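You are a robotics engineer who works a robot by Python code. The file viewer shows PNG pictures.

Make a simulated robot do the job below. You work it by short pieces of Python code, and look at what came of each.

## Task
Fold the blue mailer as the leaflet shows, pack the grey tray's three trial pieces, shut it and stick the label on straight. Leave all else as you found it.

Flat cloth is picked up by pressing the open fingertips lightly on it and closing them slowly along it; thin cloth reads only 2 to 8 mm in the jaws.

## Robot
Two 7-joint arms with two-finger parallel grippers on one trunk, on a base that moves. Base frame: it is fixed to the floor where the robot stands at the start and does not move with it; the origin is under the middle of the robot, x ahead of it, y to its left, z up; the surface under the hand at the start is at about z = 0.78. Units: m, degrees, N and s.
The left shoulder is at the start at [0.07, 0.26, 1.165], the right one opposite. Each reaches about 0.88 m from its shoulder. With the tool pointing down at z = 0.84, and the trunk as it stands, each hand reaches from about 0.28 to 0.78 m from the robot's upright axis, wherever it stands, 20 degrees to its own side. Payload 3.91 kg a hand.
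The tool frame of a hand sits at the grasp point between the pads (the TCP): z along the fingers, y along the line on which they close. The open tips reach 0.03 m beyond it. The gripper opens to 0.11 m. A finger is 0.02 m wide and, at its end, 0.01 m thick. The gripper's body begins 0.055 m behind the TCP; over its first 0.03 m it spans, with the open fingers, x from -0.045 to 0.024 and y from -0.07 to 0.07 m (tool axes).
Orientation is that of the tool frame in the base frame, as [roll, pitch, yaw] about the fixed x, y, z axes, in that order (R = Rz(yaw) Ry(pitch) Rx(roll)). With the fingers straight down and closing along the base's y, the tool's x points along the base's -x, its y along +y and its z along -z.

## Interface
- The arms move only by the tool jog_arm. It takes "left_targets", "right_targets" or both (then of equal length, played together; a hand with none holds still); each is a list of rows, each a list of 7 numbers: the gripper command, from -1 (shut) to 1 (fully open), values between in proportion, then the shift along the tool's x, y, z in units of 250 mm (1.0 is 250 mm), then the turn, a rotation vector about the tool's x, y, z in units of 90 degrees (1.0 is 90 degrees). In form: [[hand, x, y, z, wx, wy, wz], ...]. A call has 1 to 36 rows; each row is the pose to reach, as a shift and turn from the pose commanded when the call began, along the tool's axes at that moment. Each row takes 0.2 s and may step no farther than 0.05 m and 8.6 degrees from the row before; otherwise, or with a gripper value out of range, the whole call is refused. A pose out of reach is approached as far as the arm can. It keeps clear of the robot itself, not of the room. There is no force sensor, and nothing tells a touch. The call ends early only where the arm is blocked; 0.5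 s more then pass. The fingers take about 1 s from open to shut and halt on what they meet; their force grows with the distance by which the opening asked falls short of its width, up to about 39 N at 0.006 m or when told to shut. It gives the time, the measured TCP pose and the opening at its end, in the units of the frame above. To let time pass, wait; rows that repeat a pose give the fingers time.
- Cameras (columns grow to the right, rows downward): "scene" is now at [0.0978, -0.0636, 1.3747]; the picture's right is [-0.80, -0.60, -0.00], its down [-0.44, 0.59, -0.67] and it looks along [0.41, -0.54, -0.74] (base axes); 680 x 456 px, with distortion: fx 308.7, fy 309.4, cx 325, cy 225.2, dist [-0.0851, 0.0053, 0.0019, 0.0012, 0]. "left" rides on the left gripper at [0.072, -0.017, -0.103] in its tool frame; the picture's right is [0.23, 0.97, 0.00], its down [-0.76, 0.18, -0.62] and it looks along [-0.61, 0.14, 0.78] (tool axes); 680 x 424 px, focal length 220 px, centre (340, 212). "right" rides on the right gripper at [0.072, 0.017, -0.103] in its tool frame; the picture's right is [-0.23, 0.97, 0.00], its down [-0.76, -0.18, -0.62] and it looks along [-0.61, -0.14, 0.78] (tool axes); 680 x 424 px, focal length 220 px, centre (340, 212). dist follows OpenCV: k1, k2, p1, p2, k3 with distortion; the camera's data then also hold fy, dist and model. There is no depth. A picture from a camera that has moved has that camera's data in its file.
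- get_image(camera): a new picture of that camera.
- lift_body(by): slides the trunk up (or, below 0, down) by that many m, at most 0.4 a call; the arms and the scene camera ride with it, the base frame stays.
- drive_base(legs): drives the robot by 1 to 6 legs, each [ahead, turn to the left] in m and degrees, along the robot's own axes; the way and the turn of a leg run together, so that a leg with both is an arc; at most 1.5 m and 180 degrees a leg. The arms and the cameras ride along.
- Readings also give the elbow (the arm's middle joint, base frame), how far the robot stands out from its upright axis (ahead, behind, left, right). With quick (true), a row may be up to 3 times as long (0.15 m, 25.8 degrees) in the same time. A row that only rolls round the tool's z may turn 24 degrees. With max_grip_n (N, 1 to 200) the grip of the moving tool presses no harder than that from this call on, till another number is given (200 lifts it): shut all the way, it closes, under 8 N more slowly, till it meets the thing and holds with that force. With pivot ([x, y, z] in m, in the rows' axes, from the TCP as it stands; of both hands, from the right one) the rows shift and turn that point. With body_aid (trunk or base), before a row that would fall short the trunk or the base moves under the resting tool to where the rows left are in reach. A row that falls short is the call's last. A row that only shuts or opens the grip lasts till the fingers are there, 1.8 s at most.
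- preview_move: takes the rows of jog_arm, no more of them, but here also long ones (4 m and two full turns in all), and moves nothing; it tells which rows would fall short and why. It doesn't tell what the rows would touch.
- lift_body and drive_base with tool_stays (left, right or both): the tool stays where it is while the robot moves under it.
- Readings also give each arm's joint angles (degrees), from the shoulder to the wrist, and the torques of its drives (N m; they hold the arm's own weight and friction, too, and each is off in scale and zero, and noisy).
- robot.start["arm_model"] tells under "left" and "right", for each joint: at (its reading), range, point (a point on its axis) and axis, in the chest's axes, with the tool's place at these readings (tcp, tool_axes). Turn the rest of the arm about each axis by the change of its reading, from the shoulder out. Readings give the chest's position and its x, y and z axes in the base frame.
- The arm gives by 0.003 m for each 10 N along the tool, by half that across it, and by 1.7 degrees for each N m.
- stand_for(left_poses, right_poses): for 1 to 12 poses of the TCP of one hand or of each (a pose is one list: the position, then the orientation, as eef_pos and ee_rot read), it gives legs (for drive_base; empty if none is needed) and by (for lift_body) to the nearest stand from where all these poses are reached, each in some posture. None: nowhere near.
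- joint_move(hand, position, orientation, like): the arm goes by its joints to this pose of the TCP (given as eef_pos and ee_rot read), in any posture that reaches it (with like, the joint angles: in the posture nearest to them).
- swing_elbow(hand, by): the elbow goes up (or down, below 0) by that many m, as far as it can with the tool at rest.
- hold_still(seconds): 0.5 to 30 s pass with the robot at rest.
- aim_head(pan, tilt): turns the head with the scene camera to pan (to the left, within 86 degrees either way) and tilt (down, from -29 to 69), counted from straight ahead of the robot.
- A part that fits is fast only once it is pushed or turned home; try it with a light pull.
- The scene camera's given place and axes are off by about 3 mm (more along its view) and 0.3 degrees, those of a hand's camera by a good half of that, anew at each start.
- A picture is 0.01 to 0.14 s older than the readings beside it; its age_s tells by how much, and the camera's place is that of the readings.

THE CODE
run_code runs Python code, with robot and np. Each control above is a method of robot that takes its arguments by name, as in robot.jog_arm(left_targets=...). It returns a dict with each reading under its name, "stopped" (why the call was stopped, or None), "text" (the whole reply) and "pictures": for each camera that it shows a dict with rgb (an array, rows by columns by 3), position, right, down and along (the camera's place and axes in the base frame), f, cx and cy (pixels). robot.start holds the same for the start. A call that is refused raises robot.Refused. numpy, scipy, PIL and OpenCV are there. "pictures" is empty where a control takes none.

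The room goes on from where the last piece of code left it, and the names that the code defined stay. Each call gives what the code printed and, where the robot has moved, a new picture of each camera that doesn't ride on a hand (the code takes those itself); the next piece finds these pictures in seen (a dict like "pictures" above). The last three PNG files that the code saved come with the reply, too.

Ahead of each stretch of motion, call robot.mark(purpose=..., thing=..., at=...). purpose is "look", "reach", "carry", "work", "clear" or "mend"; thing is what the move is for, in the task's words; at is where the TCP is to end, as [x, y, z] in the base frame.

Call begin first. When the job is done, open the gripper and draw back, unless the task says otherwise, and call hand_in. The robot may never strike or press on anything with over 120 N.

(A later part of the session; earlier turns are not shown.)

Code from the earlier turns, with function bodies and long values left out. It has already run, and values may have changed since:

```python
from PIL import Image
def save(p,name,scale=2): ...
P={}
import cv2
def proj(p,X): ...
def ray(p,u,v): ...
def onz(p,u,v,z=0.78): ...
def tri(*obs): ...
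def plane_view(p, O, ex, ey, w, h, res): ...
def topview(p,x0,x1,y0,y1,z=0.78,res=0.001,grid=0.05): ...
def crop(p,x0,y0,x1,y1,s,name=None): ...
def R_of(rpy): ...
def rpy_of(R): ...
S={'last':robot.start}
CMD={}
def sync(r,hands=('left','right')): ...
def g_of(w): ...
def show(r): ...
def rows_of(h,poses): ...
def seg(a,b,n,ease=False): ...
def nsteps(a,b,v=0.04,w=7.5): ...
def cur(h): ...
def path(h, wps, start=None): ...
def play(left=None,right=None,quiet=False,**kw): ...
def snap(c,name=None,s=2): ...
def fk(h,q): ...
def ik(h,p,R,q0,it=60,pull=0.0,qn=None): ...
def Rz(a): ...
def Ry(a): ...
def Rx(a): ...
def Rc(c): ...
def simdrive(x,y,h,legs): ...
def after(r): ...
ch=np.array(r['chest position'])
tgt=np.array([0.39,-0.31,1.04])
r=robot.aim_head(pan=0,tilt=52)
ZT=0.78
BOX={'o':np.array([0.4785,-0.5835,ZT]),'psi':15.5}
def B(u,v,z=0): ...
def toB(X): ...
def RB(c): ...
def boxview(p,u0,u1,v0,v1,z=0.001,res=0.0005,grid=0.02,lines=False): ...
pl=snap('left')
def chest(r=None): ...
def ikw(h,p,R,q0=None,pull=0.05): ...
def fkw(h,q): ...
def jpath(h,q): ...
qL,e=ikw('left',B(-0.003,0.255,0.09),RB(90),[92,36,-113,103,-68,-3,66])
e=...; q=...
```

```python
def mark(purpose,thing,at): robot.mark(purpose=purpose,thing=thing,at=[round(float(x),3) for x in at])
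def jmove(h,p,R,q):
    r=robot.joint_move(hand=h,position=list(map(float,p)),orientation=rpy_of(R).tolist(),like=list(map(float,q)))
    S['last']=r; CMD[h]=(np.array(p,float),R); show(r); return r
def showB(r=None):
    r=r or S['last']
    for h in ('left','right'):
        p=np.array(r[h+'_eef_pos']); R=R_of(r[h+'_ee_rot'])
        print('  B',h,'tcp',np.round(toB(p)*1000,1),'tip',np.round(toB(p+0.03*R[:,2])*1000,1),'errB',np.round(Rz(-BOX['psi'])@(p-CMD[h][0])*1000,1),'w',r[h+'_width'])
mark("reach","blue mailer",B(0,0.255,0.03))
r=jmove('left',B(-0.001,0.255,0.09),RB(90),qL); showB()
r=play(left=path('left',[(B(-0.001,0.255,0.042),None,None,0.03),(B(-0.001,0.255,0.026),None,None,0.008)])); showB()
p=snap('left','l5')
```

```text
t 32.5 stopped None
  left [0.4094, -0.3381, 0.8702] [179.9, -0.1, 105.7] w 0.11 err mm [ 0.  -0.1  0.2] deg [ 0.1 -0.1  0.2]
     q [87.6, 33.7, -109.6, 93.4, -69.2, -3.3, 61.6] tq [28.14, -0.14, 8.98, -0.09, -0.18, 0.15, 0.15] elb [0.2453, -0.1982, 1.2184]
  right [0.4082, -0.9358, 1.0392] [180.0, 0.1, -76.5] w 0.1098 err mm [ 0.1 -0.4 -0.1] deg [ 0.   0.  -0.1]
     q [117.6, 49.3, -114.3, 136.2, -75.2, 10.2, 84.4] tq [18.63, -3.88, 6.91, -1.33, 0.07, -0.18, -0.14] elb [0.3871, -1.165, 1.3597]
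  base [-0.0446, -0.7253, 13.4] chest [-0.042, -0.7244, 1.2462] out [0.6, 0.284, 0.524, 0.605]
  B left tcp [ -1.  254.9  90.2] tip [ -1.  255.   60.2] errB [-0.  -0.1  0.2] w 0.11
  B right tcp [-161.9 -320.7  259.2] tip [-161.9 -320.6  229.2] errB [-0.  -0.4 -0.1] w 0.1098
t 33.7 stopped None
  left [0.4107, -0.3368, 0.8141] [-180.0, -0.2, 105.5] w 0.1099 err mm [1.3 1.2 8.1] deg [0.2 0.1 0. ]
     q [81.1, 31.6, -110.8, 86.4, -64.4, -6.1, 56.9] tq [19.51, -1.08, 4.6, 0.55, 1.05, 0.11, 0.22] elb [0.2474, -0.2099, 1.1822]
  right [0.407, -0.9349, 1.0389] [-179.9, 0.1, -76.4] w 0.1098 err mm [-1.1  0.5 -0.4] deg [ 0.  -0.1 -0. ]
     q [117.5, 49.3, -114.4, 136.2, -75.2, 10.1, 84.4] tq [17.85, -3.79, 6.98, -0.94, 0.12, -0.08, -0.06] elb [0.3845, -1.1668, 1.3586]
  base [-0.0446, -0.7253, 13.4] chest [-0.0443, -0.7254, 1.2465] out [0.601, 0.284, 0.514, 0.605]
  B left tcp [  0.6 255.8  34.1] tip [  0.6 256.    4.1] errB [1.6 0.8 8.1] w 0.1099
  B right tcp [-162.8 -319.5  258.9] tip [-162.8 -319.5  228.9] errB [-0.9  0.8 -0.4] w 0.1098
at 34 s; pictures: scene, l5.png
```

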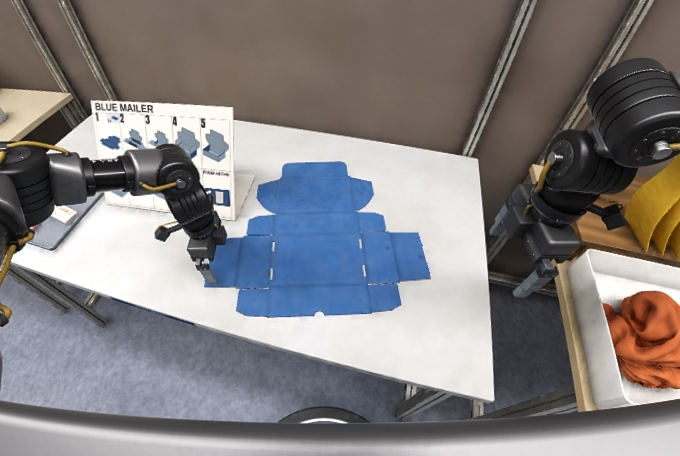

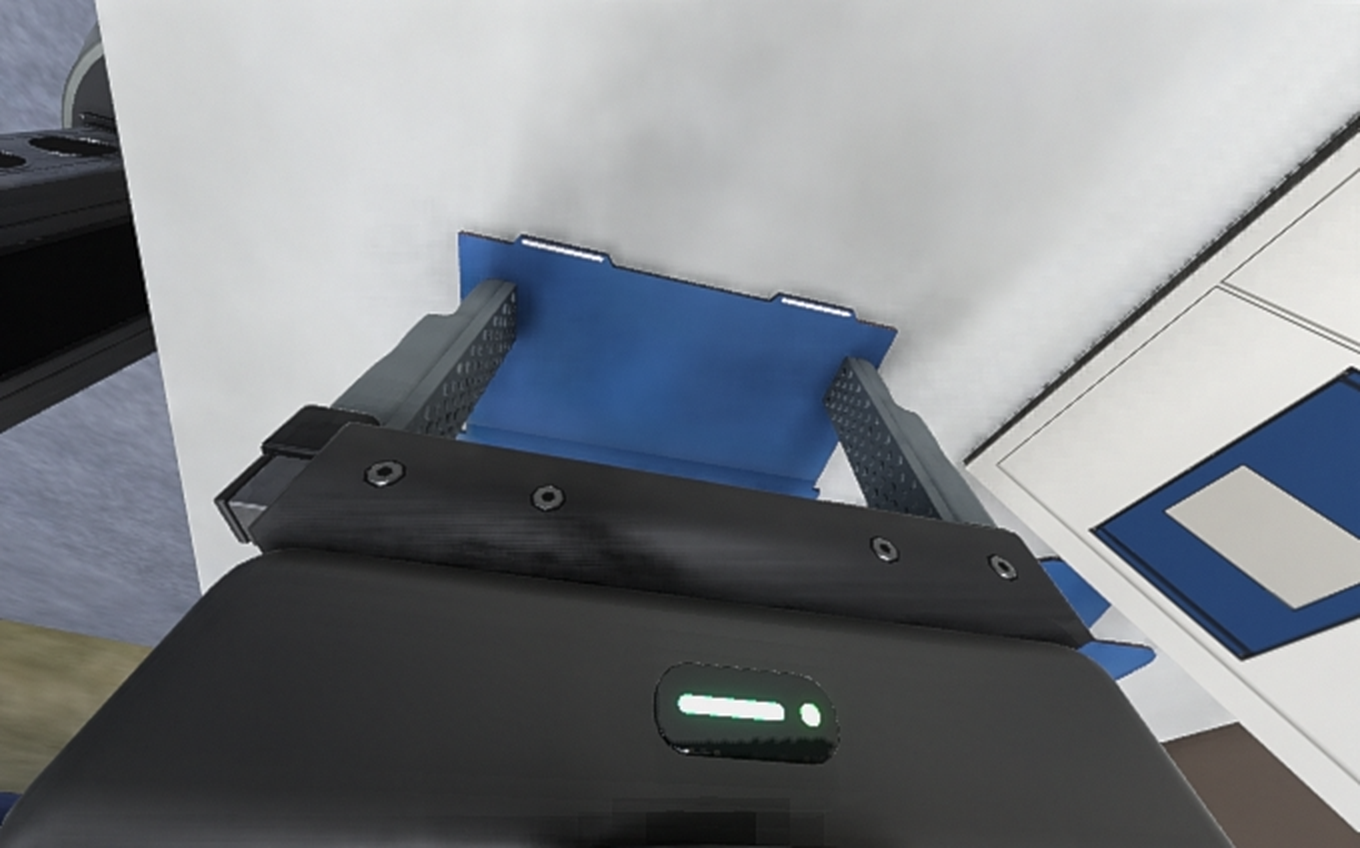

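```python
def RBt(c,rx=0,ry=0): return Rz(BOX['psi'])@Ry(ry)@Rx(rx)@Rc(c)
def tcp_for(pt,R,local): return np.asarray(pt)-R@np.asarray(local,float)
print(tri((P['l5'],576.5,327.5),(P['s4'],257.5,185))[0]-[0,0,0.78])
RF=RBt(-90,ry=-2.3); wF=0.09
padF=np.array([0,wF/2,0.03])
mark("reach","front wall of the blue mailer",tcp_for(B(-0.158,0.035,0.003),RF,padF))
pp=path('right',[(tcp_for(B(-0.160,0.02,0.06),RF,padF),RF,g_of(wF),0.045),(tcp_for(B(-0.160,0.035,0.012),RF,padF),RF,g_of(wF),0.02)])
print(robot.preview_move(right_targets=rows_of('right',pp))['text'])
r=play(right=pp); showB()
p=snap('right','r5')
Image.fromarray(boxview(p,-0.18,0.12,-0.15,0.15,z=0.004,res=0.00025)).save('a.png')
```

```text
[ 0.66023934 -0.35282555  0.04131602]
every row is in reach
t 37.2 stopped None
  left [0.4106, -0.3377, 0.8129] [-180.0, -0.1, 105.4] w 0.1099 err mm [1.2 0.3 6.9] deg [ 0.1  0.  -0.1]
     q [80.5, 31.3, -110.9, 85.7, -63.8, -6.2, 56.5] tq [19.94, -0.84, 4.77, 0.21, 0.86, -0.02, 0.16] elb [0.2473, -0.2071, 1.1848]
  right [0.3556, -0.5802, 0.8237] [-177.7, 0.1, -74.7] w 0.0899 err mm [-1.5  0.6 -0.1] deg [ 0.1  0.  -0.2]
     q [85.0, -12.1, -120.1, 87.7, -61.1, -6.0, 98.2] tq [23.36, -0.55, 7.13, 0.16, 0.28, -0.12, -0.16] elb [0.4113, -0.7746, 1.2048]
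  base [-0.0446, -0.7253, 13.4] chest [-0.0455, -0.7251, 1.252] out [0.601, 0.284, 0.512, 0.328]
  B left tcp [  0.3 255.   32.9] tip [  0.3 255.1   2.9] errB [1.3 0.  6.9] w 0.1099
  B right tcp [-117.5   36.    43.7] tip [-116.3   36.1   13.7] errB [-1.3  1.  -0.1] w 0.0899
at 37 s; pictures: scene, r5.png, a.png
```

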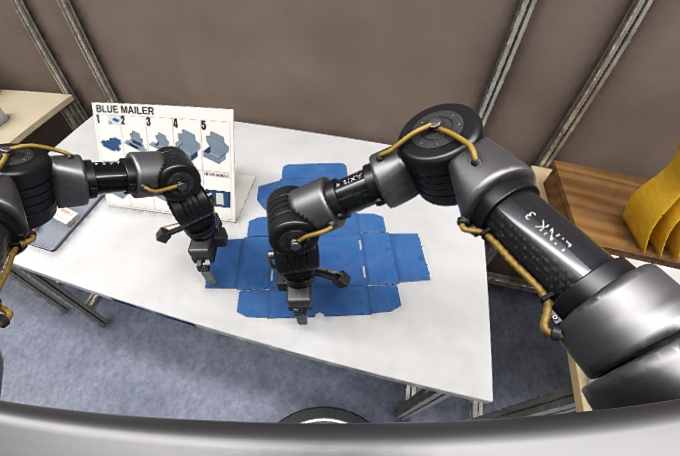

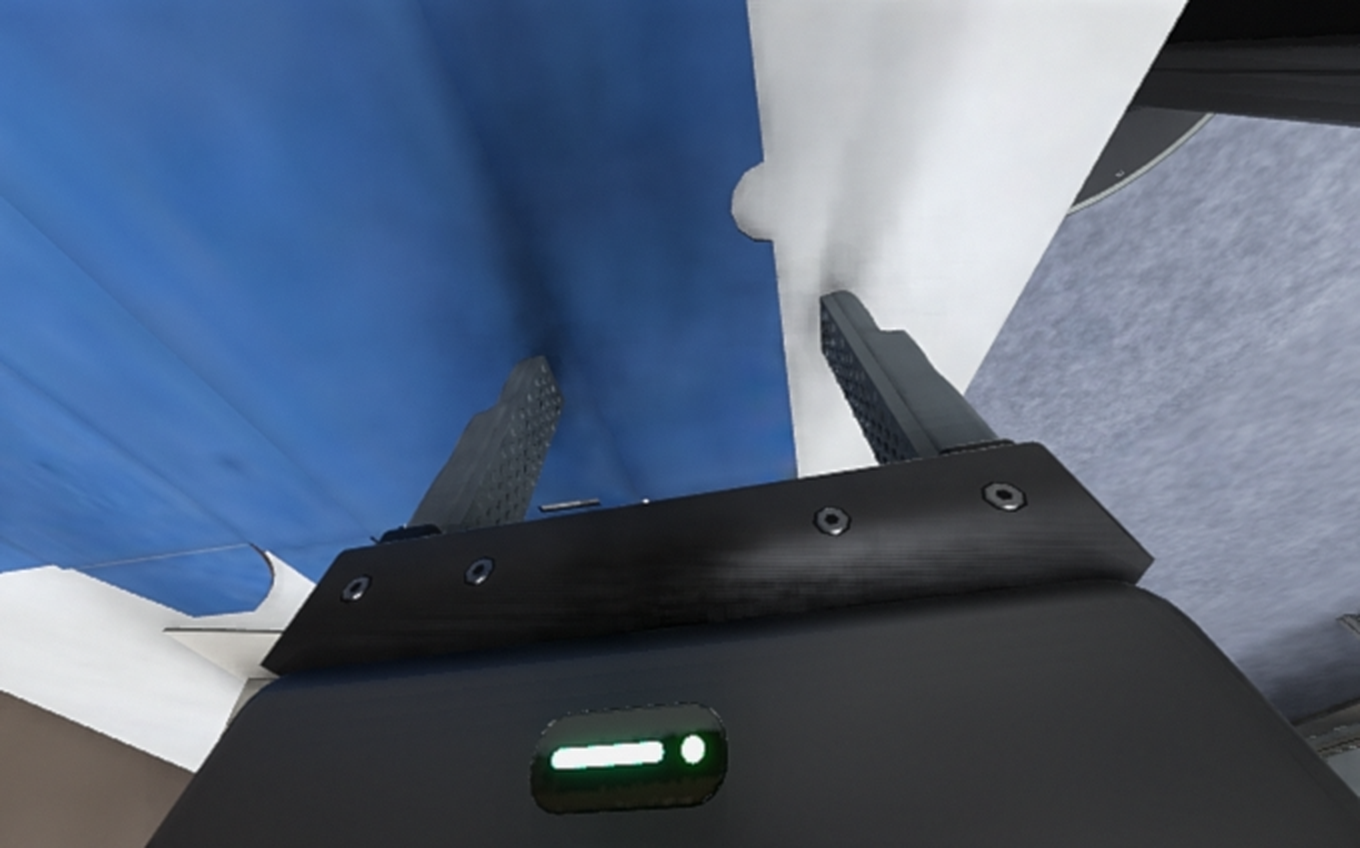

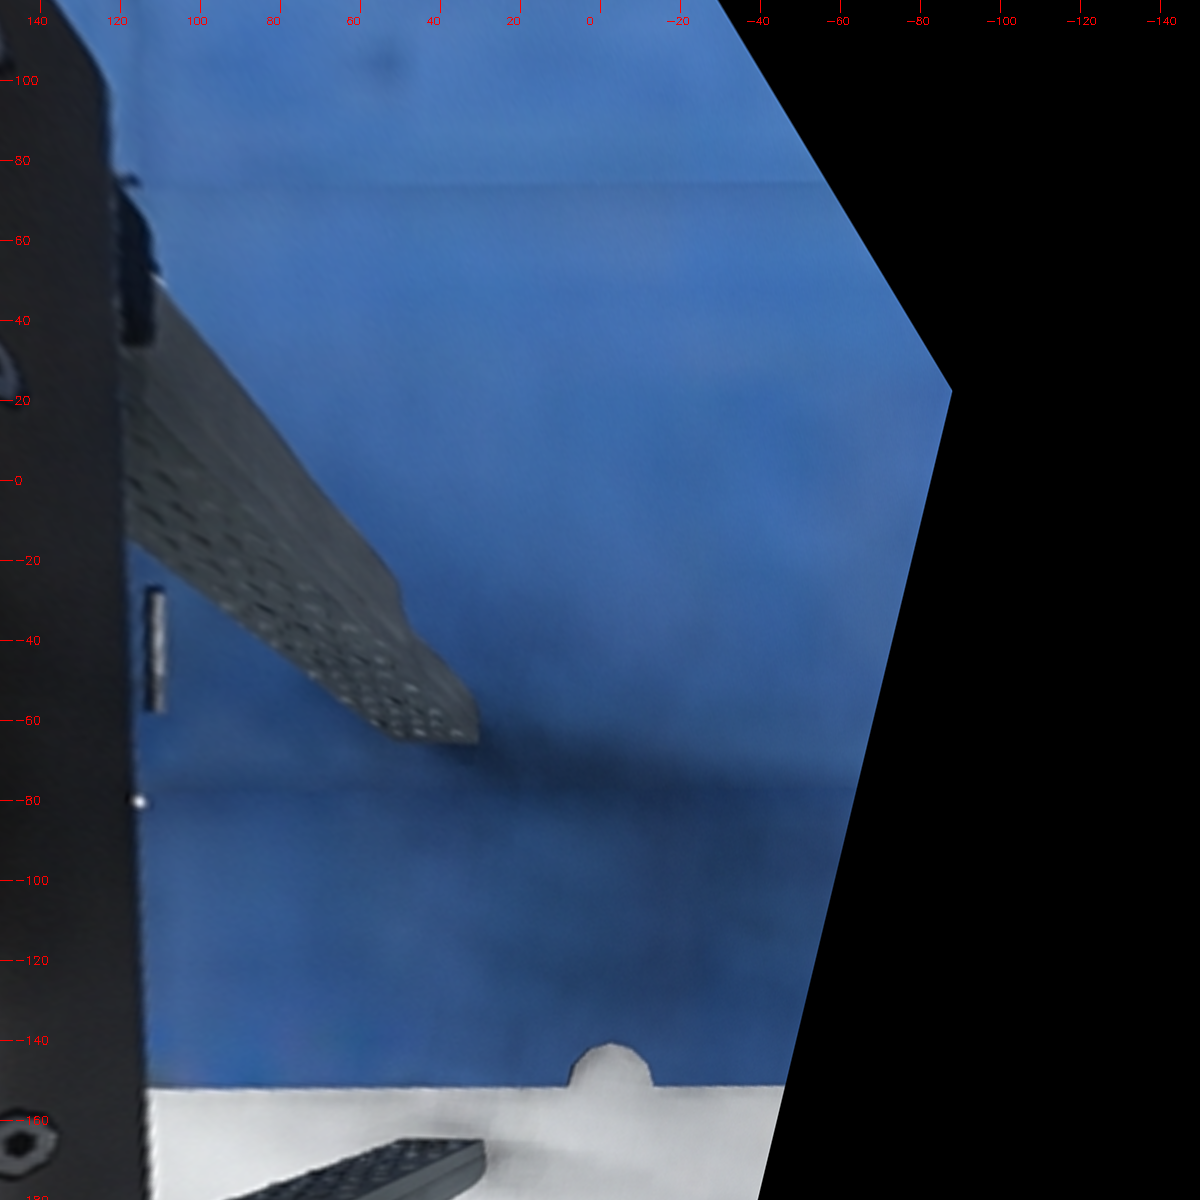

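```python
def pt(h,local,r=None):
    r=r or S['last']; return np.round(toB(np.array(r[h+'_eef_pos'])+R_of(r[h+'_ee_rot'])@np.asarray(local))*1000,1)
mark("reach","front wall of the blue mailer",tcp_for(B(-0.155,0.035,0.0),RF,padF))
r=play(right=path('right',[(tcp_for(B(-0.155,0.035,-0.001),RF,padF),RF,None,0.005)])); showB(); print(pt('right',padF))
r=robot.get_image(camera='right'); p=r['pictures']['right']; P['r6']=p
print(r.keys())
crop(p,340,100,480,240,7,'a.png')
```

```text
t 38.2 stopped None
  left [0.4106, -0.3377, 0.8129] [-180.0, -0.1, 105.4] w 0.1099 err mm [1.2 0.3 6.9] deg [ 0.1  0.  -0.1]
     q [80.3, 31.3, -111.0, 85.5, -63.6, -6.3, 56.4] tq [19.28, -0.54, 4.29, 0.22, 0.84, -0.14, 0.14] elb [0.2486, -0.2122, 1.1863]
  right [0.3621, -0.5798, 0.8131] [-177.7, 0.1, -74.7] w 0.0899 err mm [ 0.1 -0.3  2.3] deg [ 0.1  0.  -0.2]
     q [81.8, -11.1, -118.0, 84.4, -63.1, -7.7, 94.3] tq [24.5, -0.86, 7.05, 1.26, 0.22, -0.2, -0.08] elb [0.4122, -0.7799, 1.1875]
  base [-0.0446, -0.7253, 13.4] chest [-0.0454, -0.7252, 1.2531] out [0.601, 0.284, 0.512, 0.327]
  B left tcp [  0.3 255.   32.9] tip [  0.3 255.1   2.9] errB [1.3 0.  6.9] w 0.1099
  B right tcp [-111.2   34.7   33.1] tip [-110.    34.7    3.1] errB [ 0.1 -0.3  2.3] w 0.0899
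[-154.9   34.9    1.3]
dict_keys(['stopped', 'text', 'taken', 'pictures'])
at 38 s; pictures: scene, a.png
```

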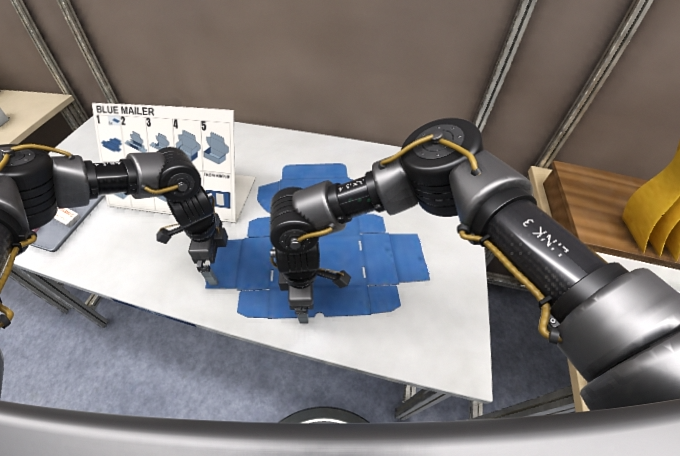

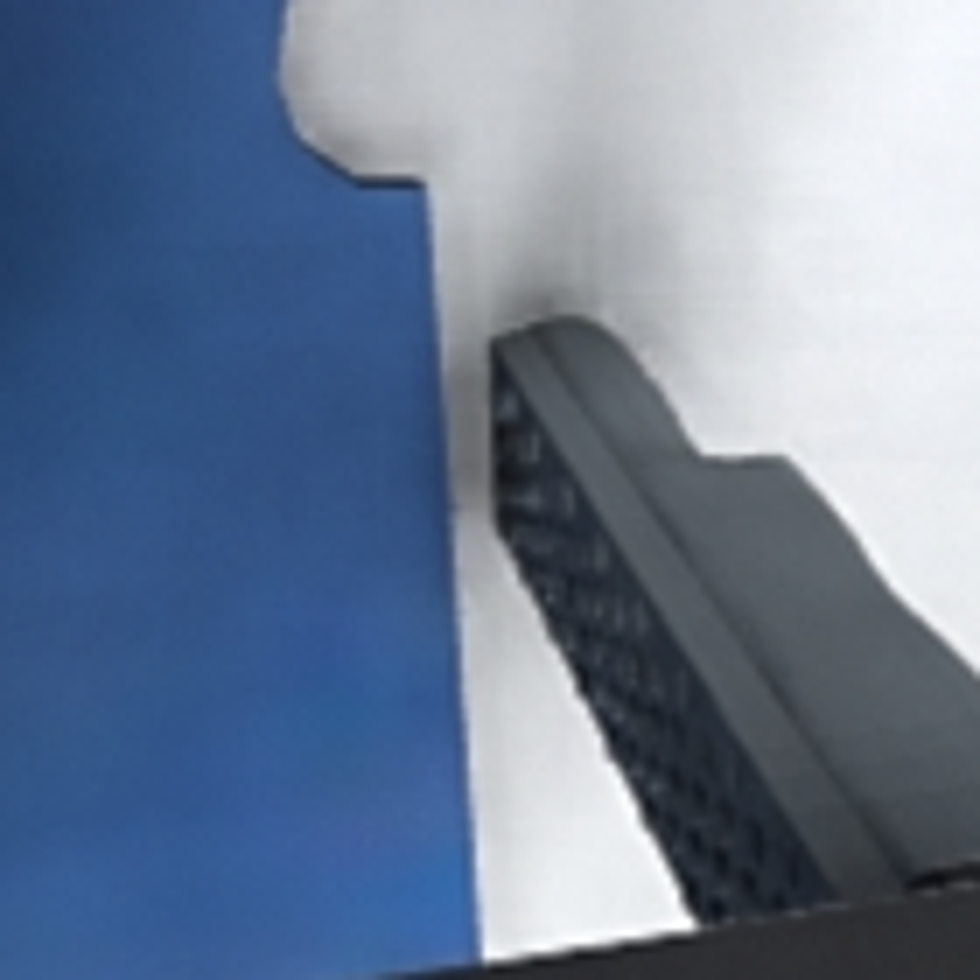

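```python
def fw(th,r,v=0.035): return tcp_for(B(-0.077-r*np.cos(np.radians(th)),v,0.0013+r*np.sin(np.radians(th))),RF,padF)
gF=g_of(wF)
mark("work","front wall of the blue mailer",fw(45,0.070))
pp=[(tcp_for(B(u,0.035,0.0003),RF,padF),RF,gF) for u in (-0.152,-0.1495,-0.148,-0.148)]
pp+=[(fw(th,r),RF,gF) for th,r in ((2,0.071),(6,0.071),(11,0.071),(17,0.0708),(24,0.0706),(31,0.0704),(38,0.0702),(45,0.070))]
r=play(right=pp); showB(); print(pt('right',padF))
p=snap('right','r7')
```

```text
t 41.0 stopped None
  left [0.411, -0.3379, 0.8129] [-180.0, -0.2, 105.9] w 0.1099 err mm [1.6 0.1 6.9] deg [0.2 0.1 0.4]
     q [80.3, 31.3, -110.9, 85.4, -63.6, -6.3, 56.8] tq [19.07, -0.52, 4.18, 0.09, 0.58, -0.11, -0.08] elb [0.2465, -0.2117, 1.1875]
  right [0.3905, -0.5708, 0.8651] [-177.7, 0.1, -74.7] w 0.0899 err mm [1.1 1.1 2.5] deg [ 0.1  0.  -0.2]
     q [87.4, -10.2, -114.0, 83.5, -66.4, -2.2, 92.4] tq [24.75, -0.6, 7.16, -0.24, 0.22, -0.23, -0.19] elb [0.4182, -0.7819, 1.2228]
  base [-0.0446, -0.7253, 13.4] chest [-0.0454, -0.7251, 1.253] out [0.601, 0.284, 0.512, 0.327]
  B left tcp [  0.6 254.7  32.9] tip [  0.6 254.8   2.9] errB [ 1.6 -0.3  6.9] w 0.1099
  B right tcp [-81.4  35.8  85.1] tip [-80.2  35.8  55.1] errB [1.3 0.8 2.5] w 0.0899
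[-125.2   36.    53.3]
at 41 s; pictures: scene, r7.png
```

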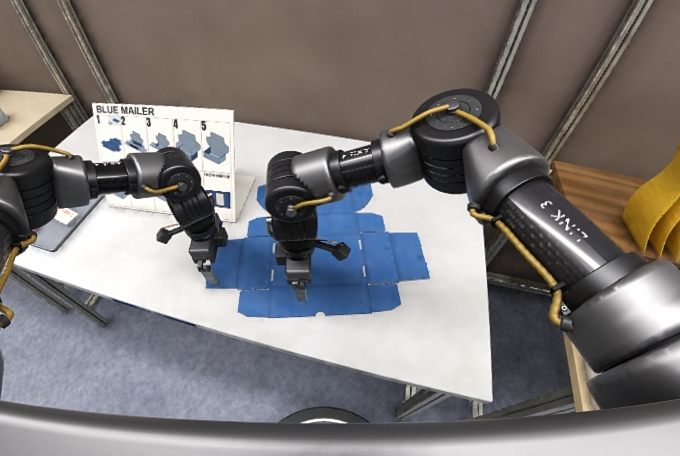

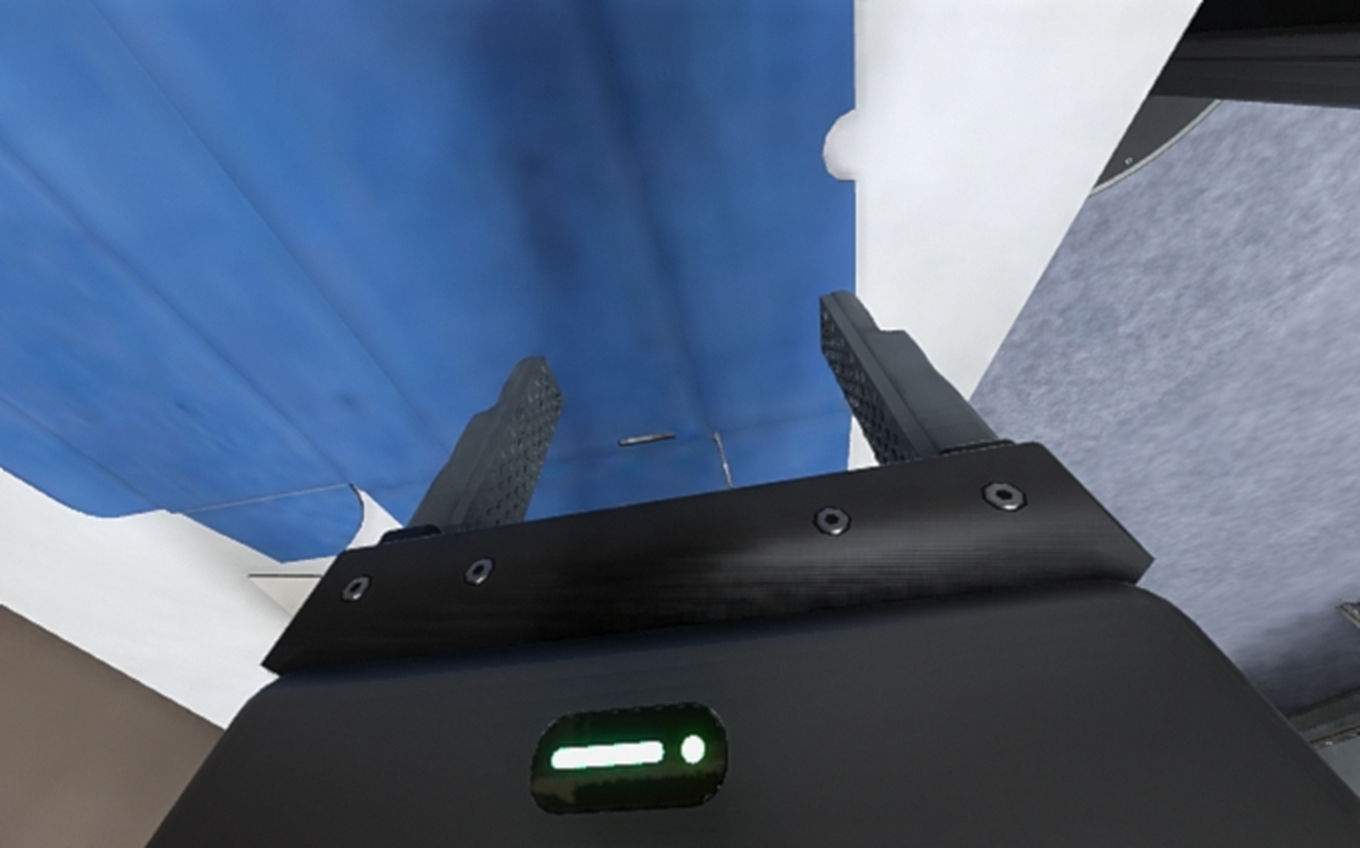

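```python
r=robot.get_image(camera='right'); print(r['text']); print(r['taken'])
p=r['pictures']['right']
print(toB(p['position']), toB(P['r7']['position']),toB(P['r6']['position']),toB(P['r5']['position']))
a=boxview(p,-0.18,0.12,-0.15,0.2,z=0.002,res=0.0003)
Image.fromarray(a).save('a.png')
a=boxview(P['r6'],-0.18,0.12,-0.15,0.2,z=0.002,res=0.0003)
Image.fromarray(a).save('b.png')
```

```text
taken

[-0.10113749 -0.03764117  0.186     ] [-0.10113749 -0.03764117  0.186     ] [-0.13244102 -0.03788452  0.134     ] [-0.13935731 -0.03700421  0.1441    ]
at 41 s; pictures: a.png, b.png
```

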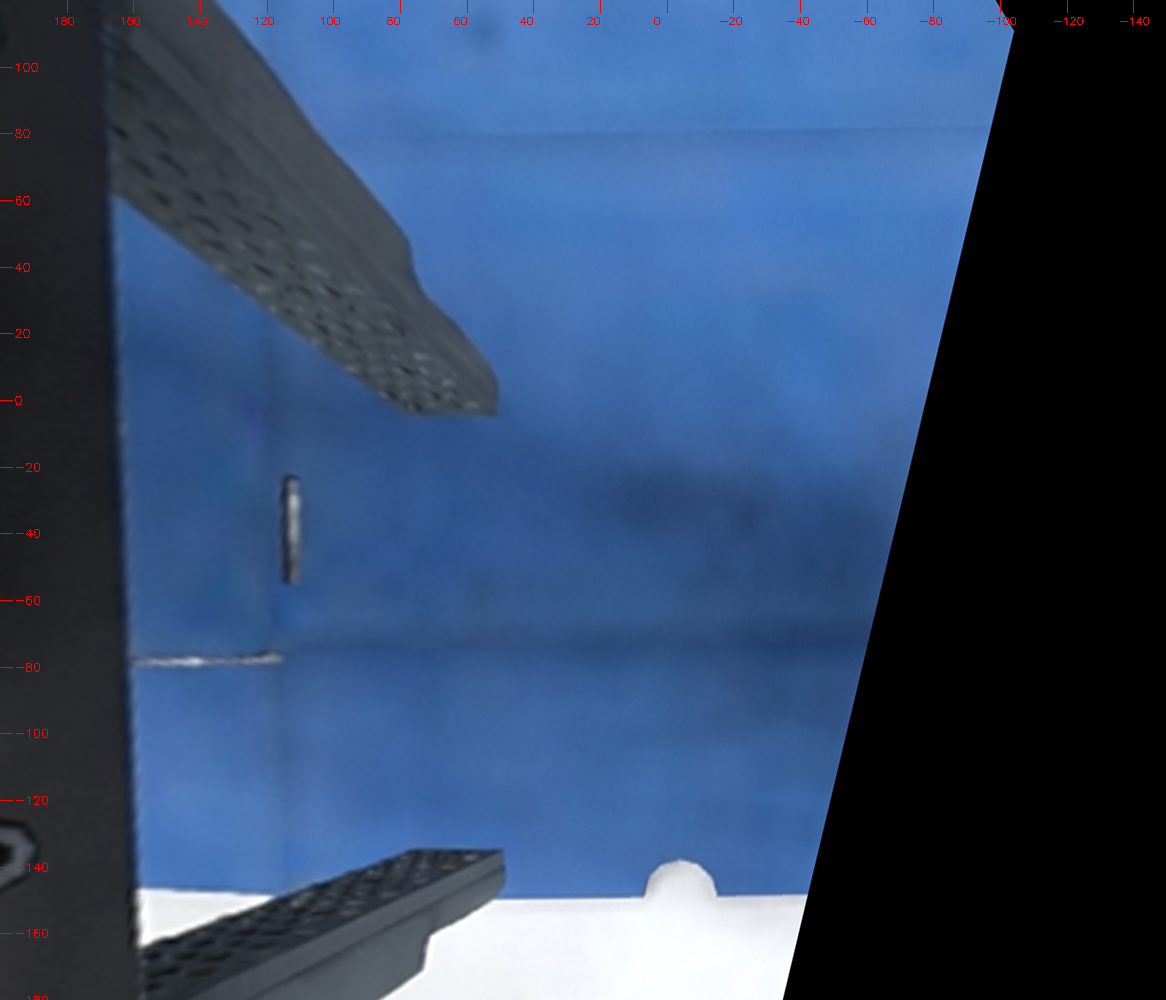

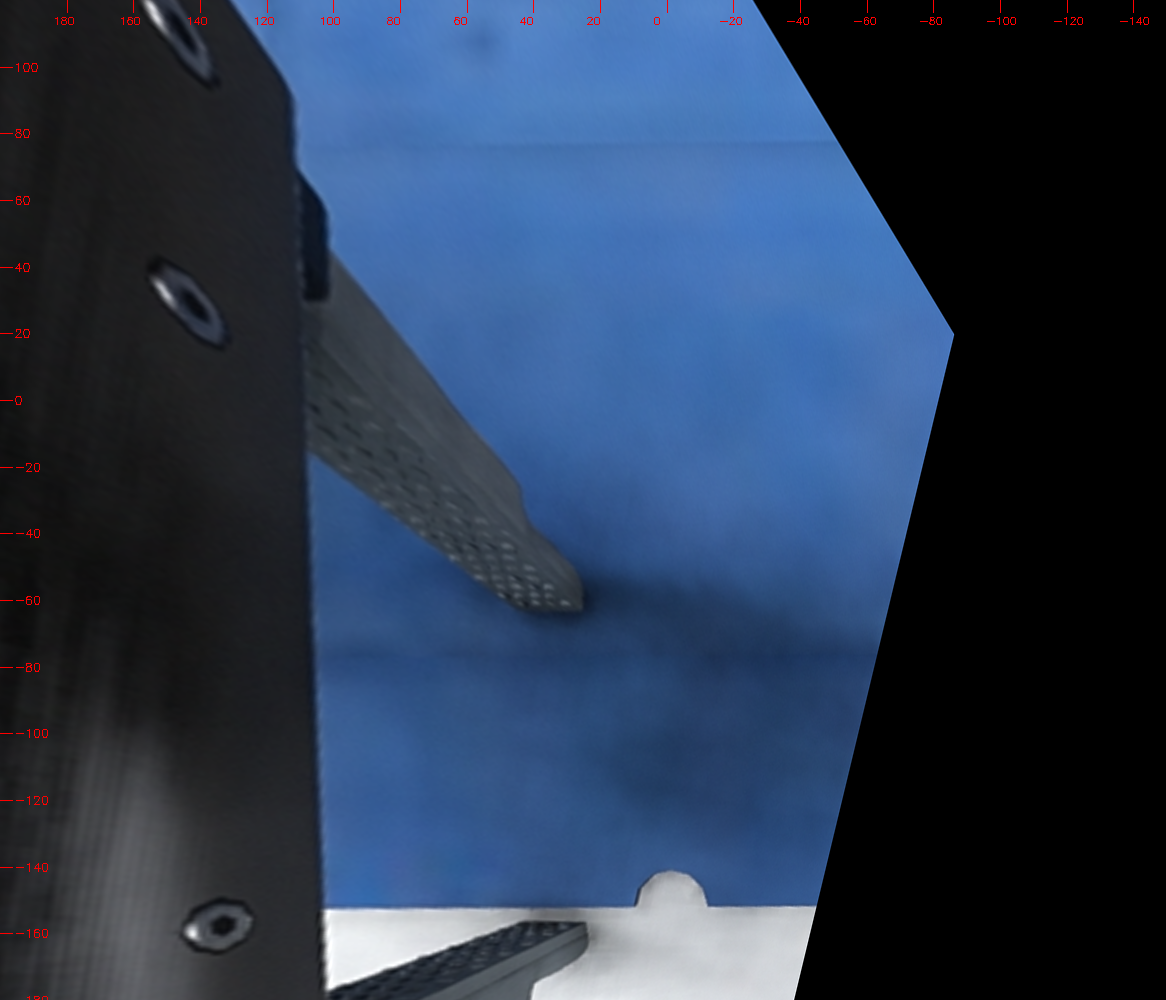

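```python
mark("mend","front wall of the blue mailer",tcp_for(B(-0.153,0.035,0.0),RF,padF))
r=play(right=path('right',[(tcp_for(B(-0.153,0.035,0.02),RF,padF),RF,None,0.025),(tcp_for(B(-0.153,0.035,0.002),RF,padF),RF,None,0.01),(tcp_for(B(-0.153,0.035,-0.0045),RF,padF),RF,None,0.004)])); showB(); print(pt('right',padF))
p=snap('right'); P['r8']=p
crop(p,340,100,480,240,7,'a.png')
```

```text
t 42.7 stopped None
  left [0.411, -0.3379, 0.8129] [-180.0, -0.2, 105.9] w 0.1099 err mm [1.6 0.1 6.9] deg [0.2 0.1 0.4]
     q [80.6, 31.3, -110.8, 85.7, -63.9, -6.2, 56.9] tq [18.46, -0.45, 4.15, 0.87, 0.49, 0.2, -0.06] elb [0.2477, -0.2095, 1.1831]
  right [0.3665, -0.5778, 0.8121] [-178.3, 0.1, -74.7] w 0.09 err mm [2.6 1.2 4.8] deg [-0.1  0.6 -0.2]
     q [82.0, -11.2, -117.8, 83.0, -63.2, -6.4, 93.1] tq [20.03, -2.17, 4.8, 1.29, 0.33, -0.3, -0.05] elb [0.4134, -0.7777, 1.1887]
  base [-0.0446, -0.7252, 13.4] chest [-0.0455, -0.7245, 1.2504] out [0.601, 0.284, 0.512, 0.327]
  B left tcp [  0.6 254.7  32.9] tip [  0.6 254.8   2.9] errB [ 1.6 -0.3  6.9] w 0.1099
  B right tcp [-106.4   35.4   32.1] tip [-105.5   35.5    2.1] errB [2.8 0.4 4.8] w 0.09
[-150.5   35.6    0.8]
at 43 s; pictures: scene, a.png
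```

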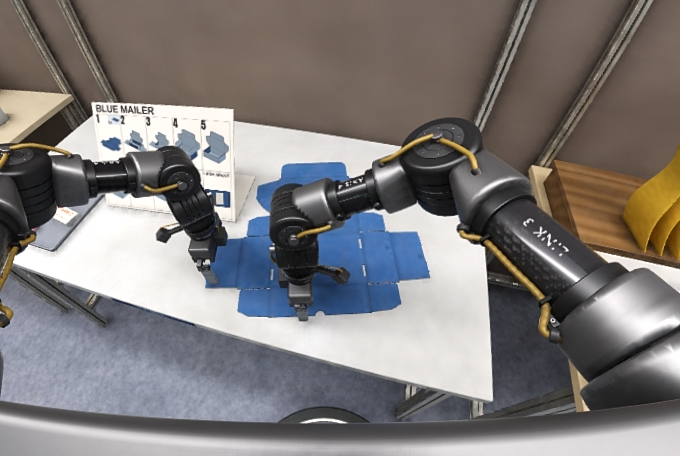

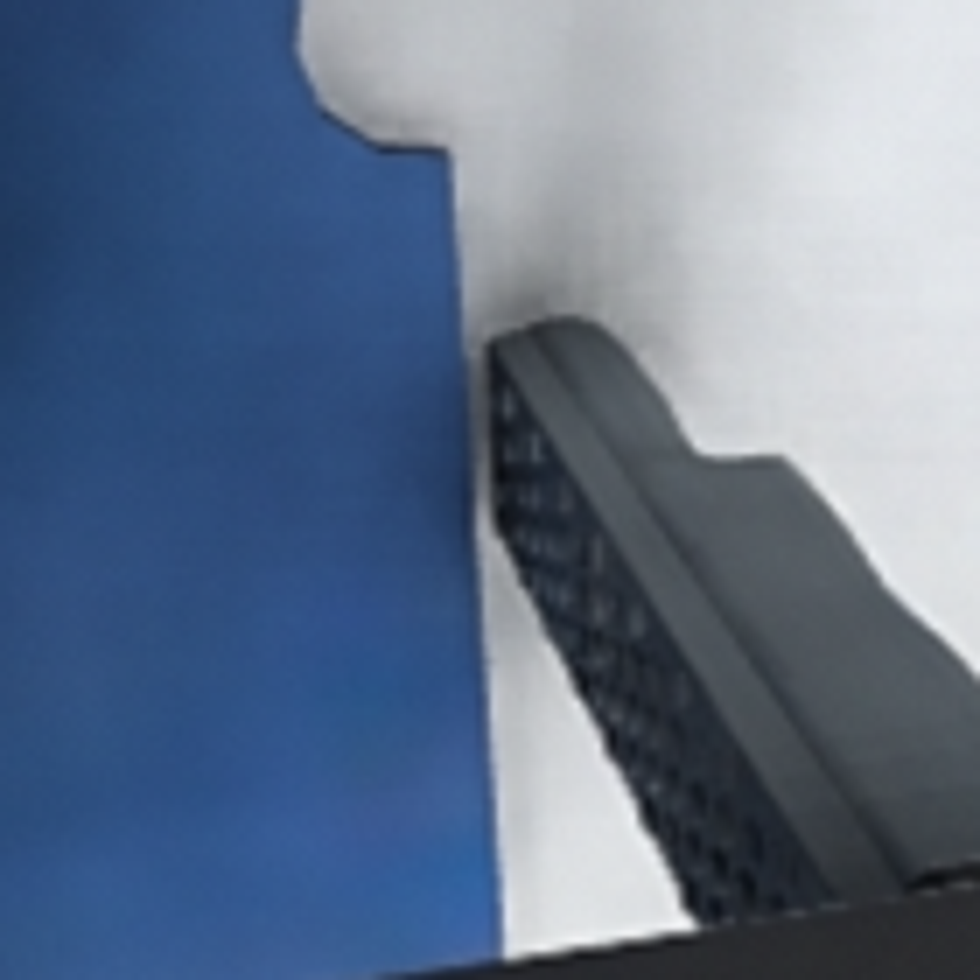

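```python
offR=np.array([0.002,0.0005,0.0024])
def fw(th,r,uh,v=0.035): return tcp_for(B(*(np.array([uh-r*np.cos(np.radians(th)),v,0.0008+r*np.sin(np.radians(th))])-offR)),RF,padF)
mark("work","front wall of the blue mailer",fw(14,0.0755,-0.066))
pp=[(tcp_for(B(u,0.035,-0.003),RF,padF),RF,gF) for u in (-0.150,-0.1465,-0.1435,-0.1435)]
pp+=[(fw(th,0.0755,-0.066),RF,gF) for th in (1.5,5,9.5,14)]
r=play(right=pp); showB(); print(pt('right',padF))
p=snap('right','r9')
```

```text
t 44.6 stopped None
  left [0.4127, -0.3389, 0.813] [180.0, -0.1, 106.3] w 0.1098 err mm [ 3.3 -0.9  7. ] deg [0.1 0.  0.8]
     q [80.5, 31.3, -110.7, 85.6, -63.9, -6.1, 57.3] tq [18.05, -1.2, 2.96, 0.44, 0.25, 0.19, -0.3] elb [0.2477, -0.2095, 1.1831]
  right [0.3754, -0.5745, 0.8281] [-177.7, 0.1, -74.7] w 0.0899 err mm [ 0.1  1.8 -0.3] deg [ 0.1  0.  -0.2]
     q [83.9, -10.7, -116.4, 83.7, -64.4, -5.5, 93.1] tq [24.91, -1.6, 7.48, 0.54, 0.0, -0.14, 0.03] elb [0.4159, -0.7801, 1.1955]
  base [-0.0445, -0.7252, 13.4] chest [-0.0462, -0.7247, 1.2501] out [0.602, 0.284, 0.512, 0.327]
  B left tcp [  2.  253.3  33. ] tip [  2.  253.3   3. ] errB [ 3.  -1.7  7. ] w 0.1098
  B right tcp [-96.9  36.2  48.1] tip [-95.7  36.3  18.1] errB [ 0.6  1.7 -0.3] w 0.0899
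[-140.7   36.4   16.3]
at 45 s; pictures: scene, r9.png
```

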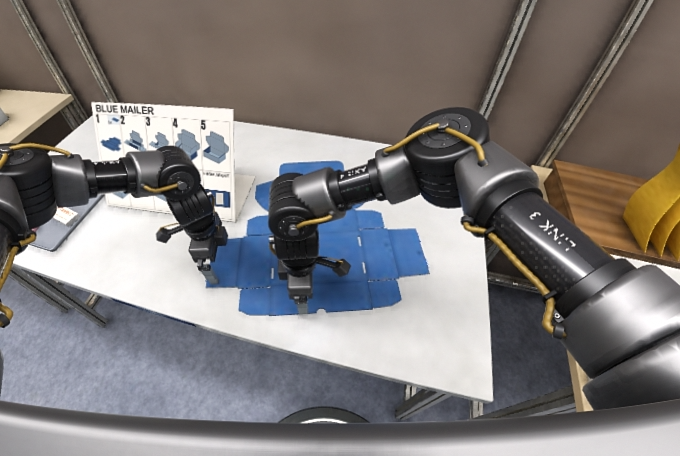

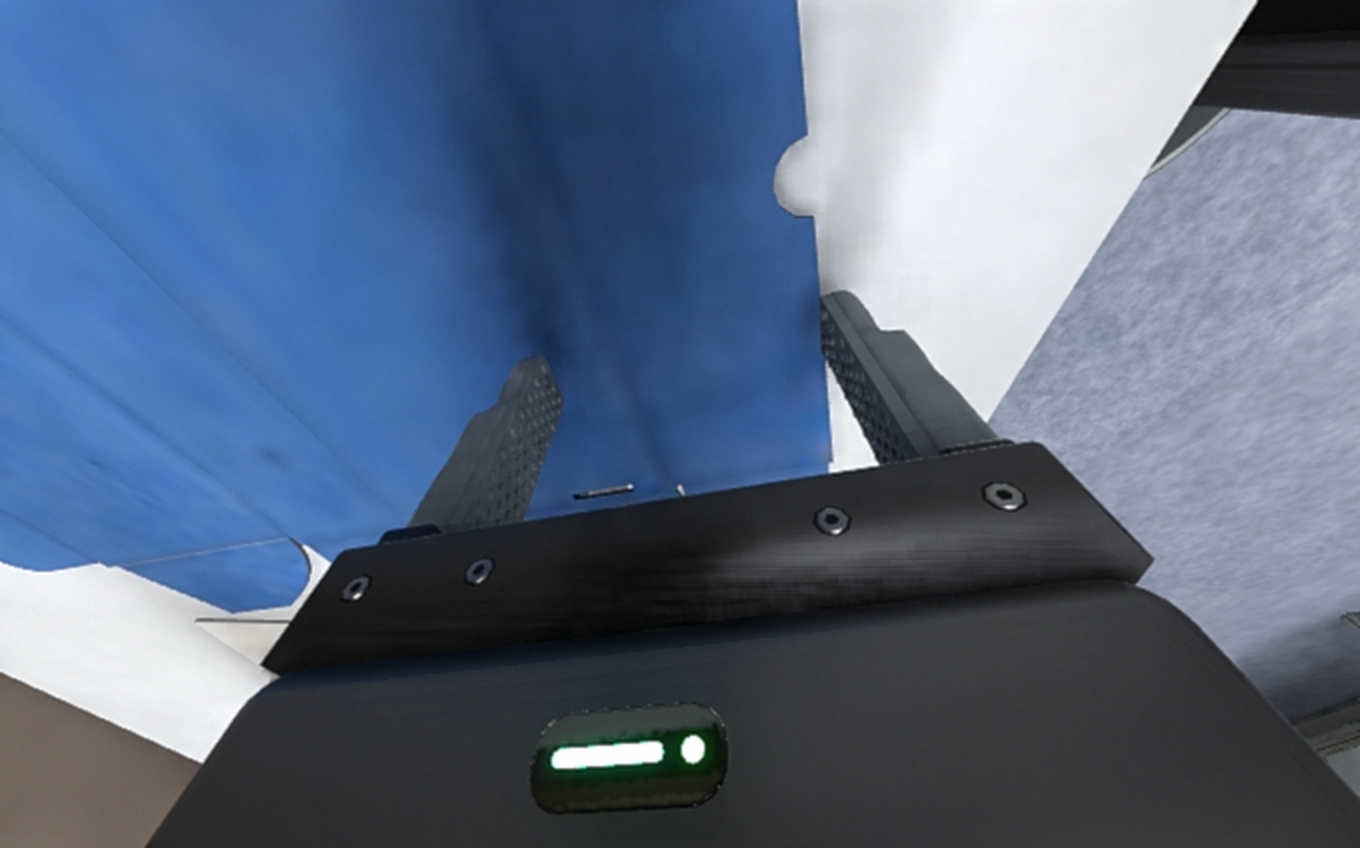

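```python
p=P['r9']; print(toB(p['position']))
a=boxview(p,-0.18,0.12,-0.10,0.2,z=0.002,res=0.0003)
Image.fromarray(a).save('a.png')
ps=snap('scene'); P['s9']=ps
Image.fromarray(boxview(ps,-0.18,0.40,-0.30,0.30,z=0.002)).save('b.png')
pl=snap('left','l9')
```

```text
[-0.11787071 -0.03735916  0.1517    ]
at 45 s; pictures: a.png, b.png, l9.png
```

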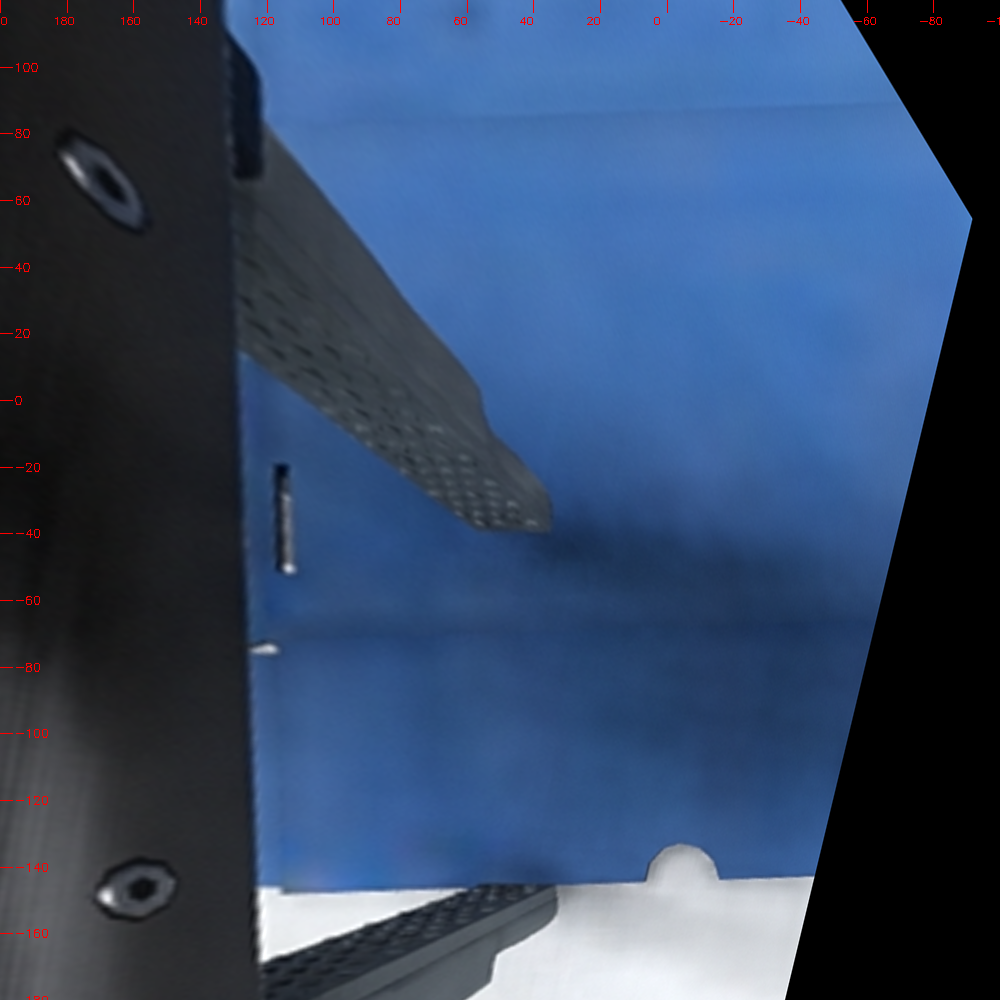

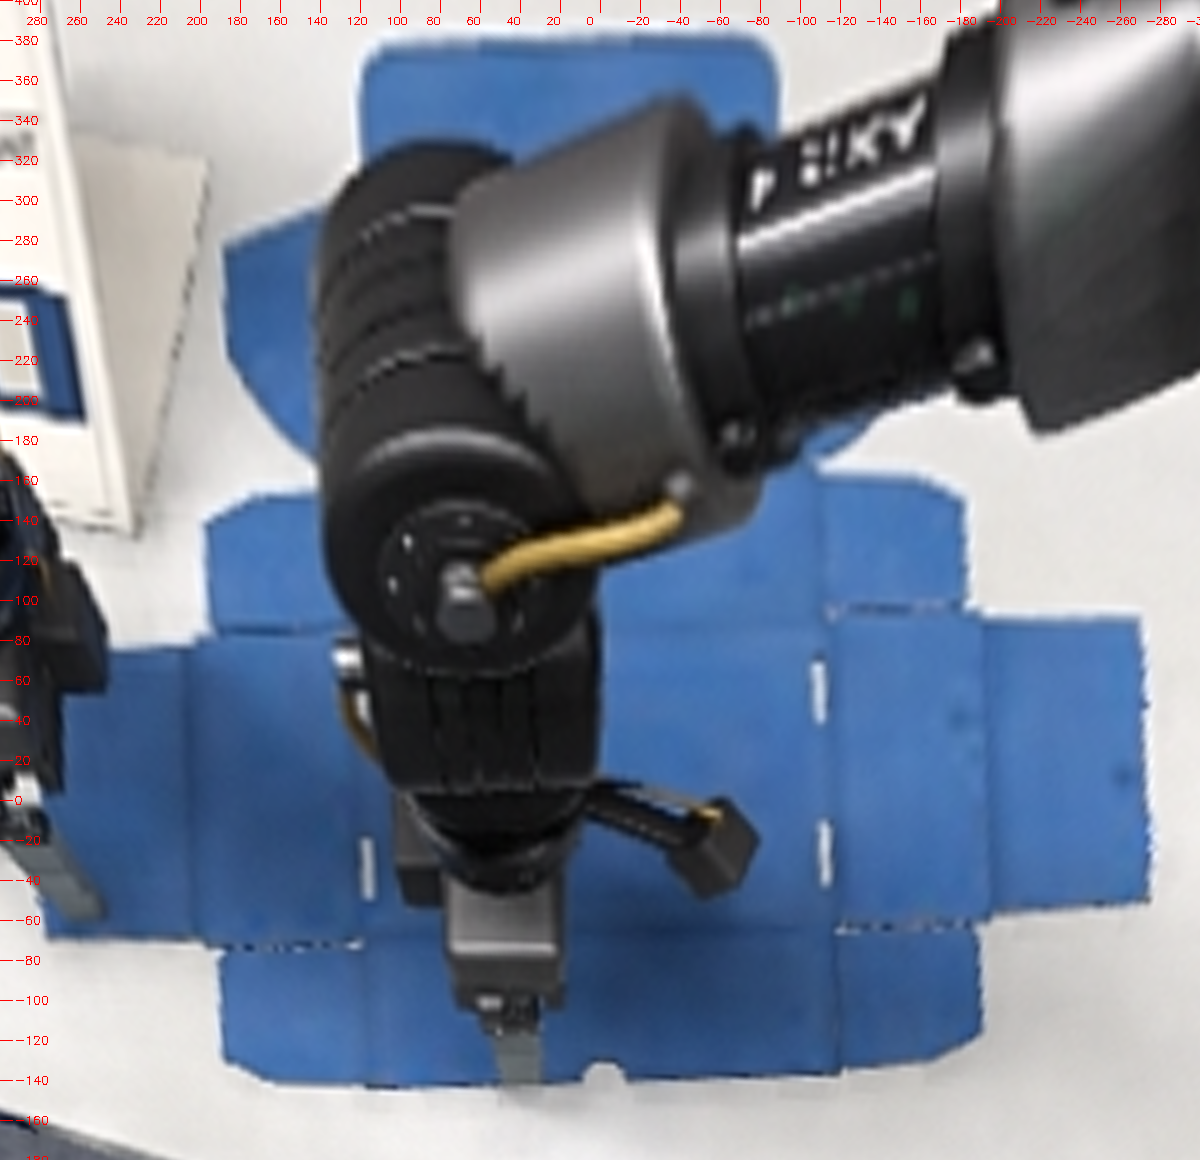

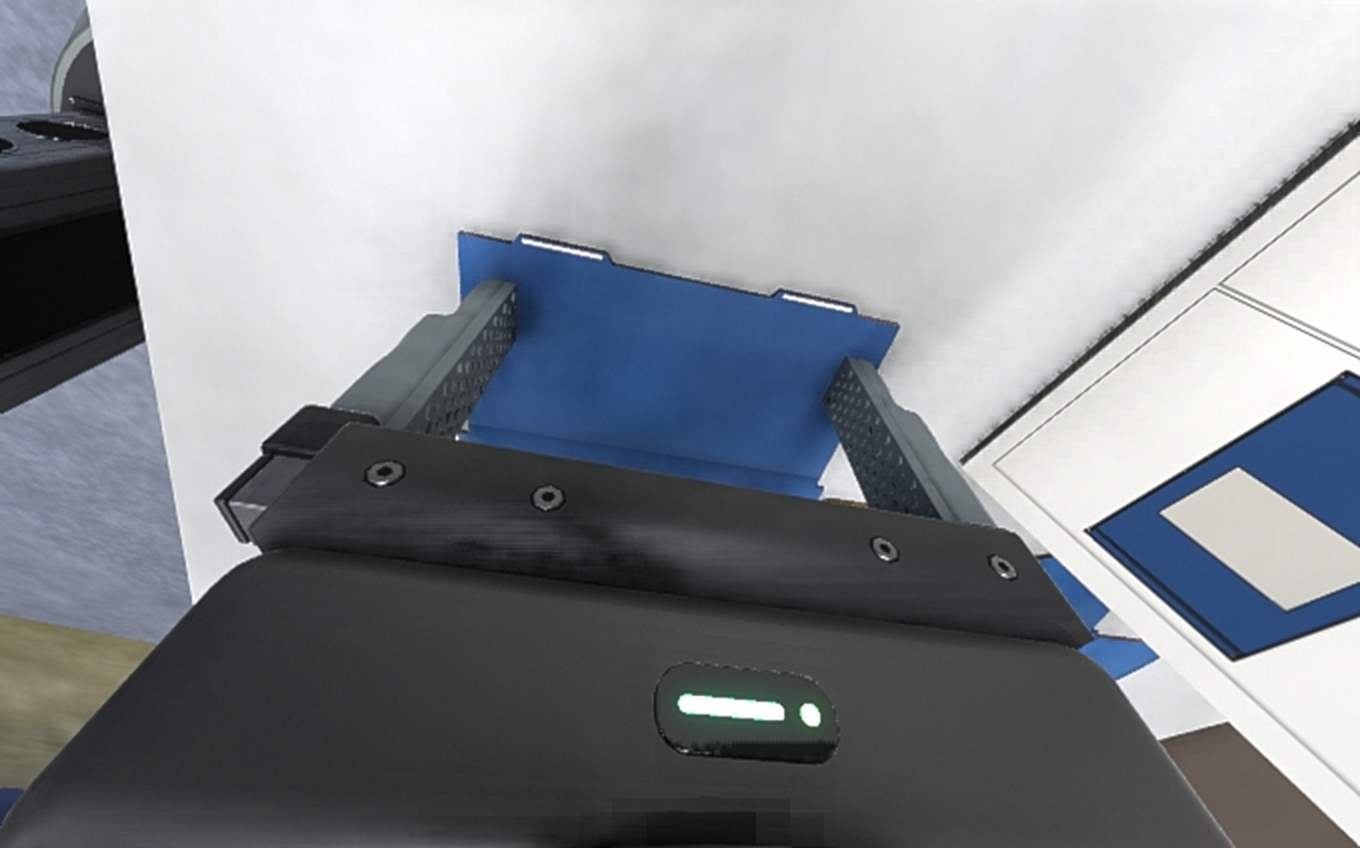

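```python
def reframe(du,dv,dpsi):
    BOX['o']=B(du,dv,0); BOX['psi']+=dpsi
reframe(0.0098,-0.0005,1.75)
Image.fromarray(boxview(P['r9'],-0.18,0.12,-0.10,0.2,z=0.002,res=0.0003)).save('a.png')
TH=0.008  # finger end thickness used for the pivot
def pinch_front(th,v,d=0.029,r=0.0755,uh=-0.0765,press=0.0075,lag=0.0):
    # outer corner of the far tip stays at d+TH behind the hinge
    piv=np.array([uh+d+TH,v,0.0029])
    E=np.array([uh-r*np.cos(np.radians(th)),v,0.0008+r*np.sin(np.radians(th))])
    c=np.linalg.norm(E-piv); al=np.degrees(np.arcsin((E-piv)[2]/c))
    w=c-TH; R=RBt(-90,ry=al+lag)
    return tcp_for(B(*(piv-[0,0,press])),R,[0,-(w/2+TH),0.03]),R,w,al
for th in (0,10,20,30,40,50,60):
    p_,R_,w_,al=pinch_front(th,-0.05); q,e=ikw('right',p_,R_)
    print(th,np.round(toB(p_)*1000,1),round(w_*1000,1),round(al,1),np.round(q),round(e,4))
```

```text
0 [-100.3  -50.    24.3] 104.5 -1.1 [  80.    3. -115.   90.  -64.  -11.   83.] 0.0
10 [-96.2 -50.   31.2] 103.9 5.6 [  82.    2. -115.   85.  -65.   -1.   79.] 0.0
20 [-90.9 -50.   37.4] 102.5 12.4 [  82.   -0. -116.   78.  -66.   10.   75.] 0.0
30 [-84.6 -50.   42.9] 100.4 19.2 [  83.   -3. -119.   68.  -68.   21.   69.] 0.0
40 [-77.3 -50.   47.3] 97.6 26.1 [  83.   -8. -124.   56.  -70.   35.   61.] 0.0
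50 [-69.2 -50.   50.6] 94.1 33.1 [  83.  -17. -143.   43.  -65.   59.   57.] 0.0
60 [-60.5 -50.   52.5] 89.9 40.3 [  81.  -19. -147.   37.  -70.   72.   52.] 0.0342
at 45 s; pictures: a.png
```

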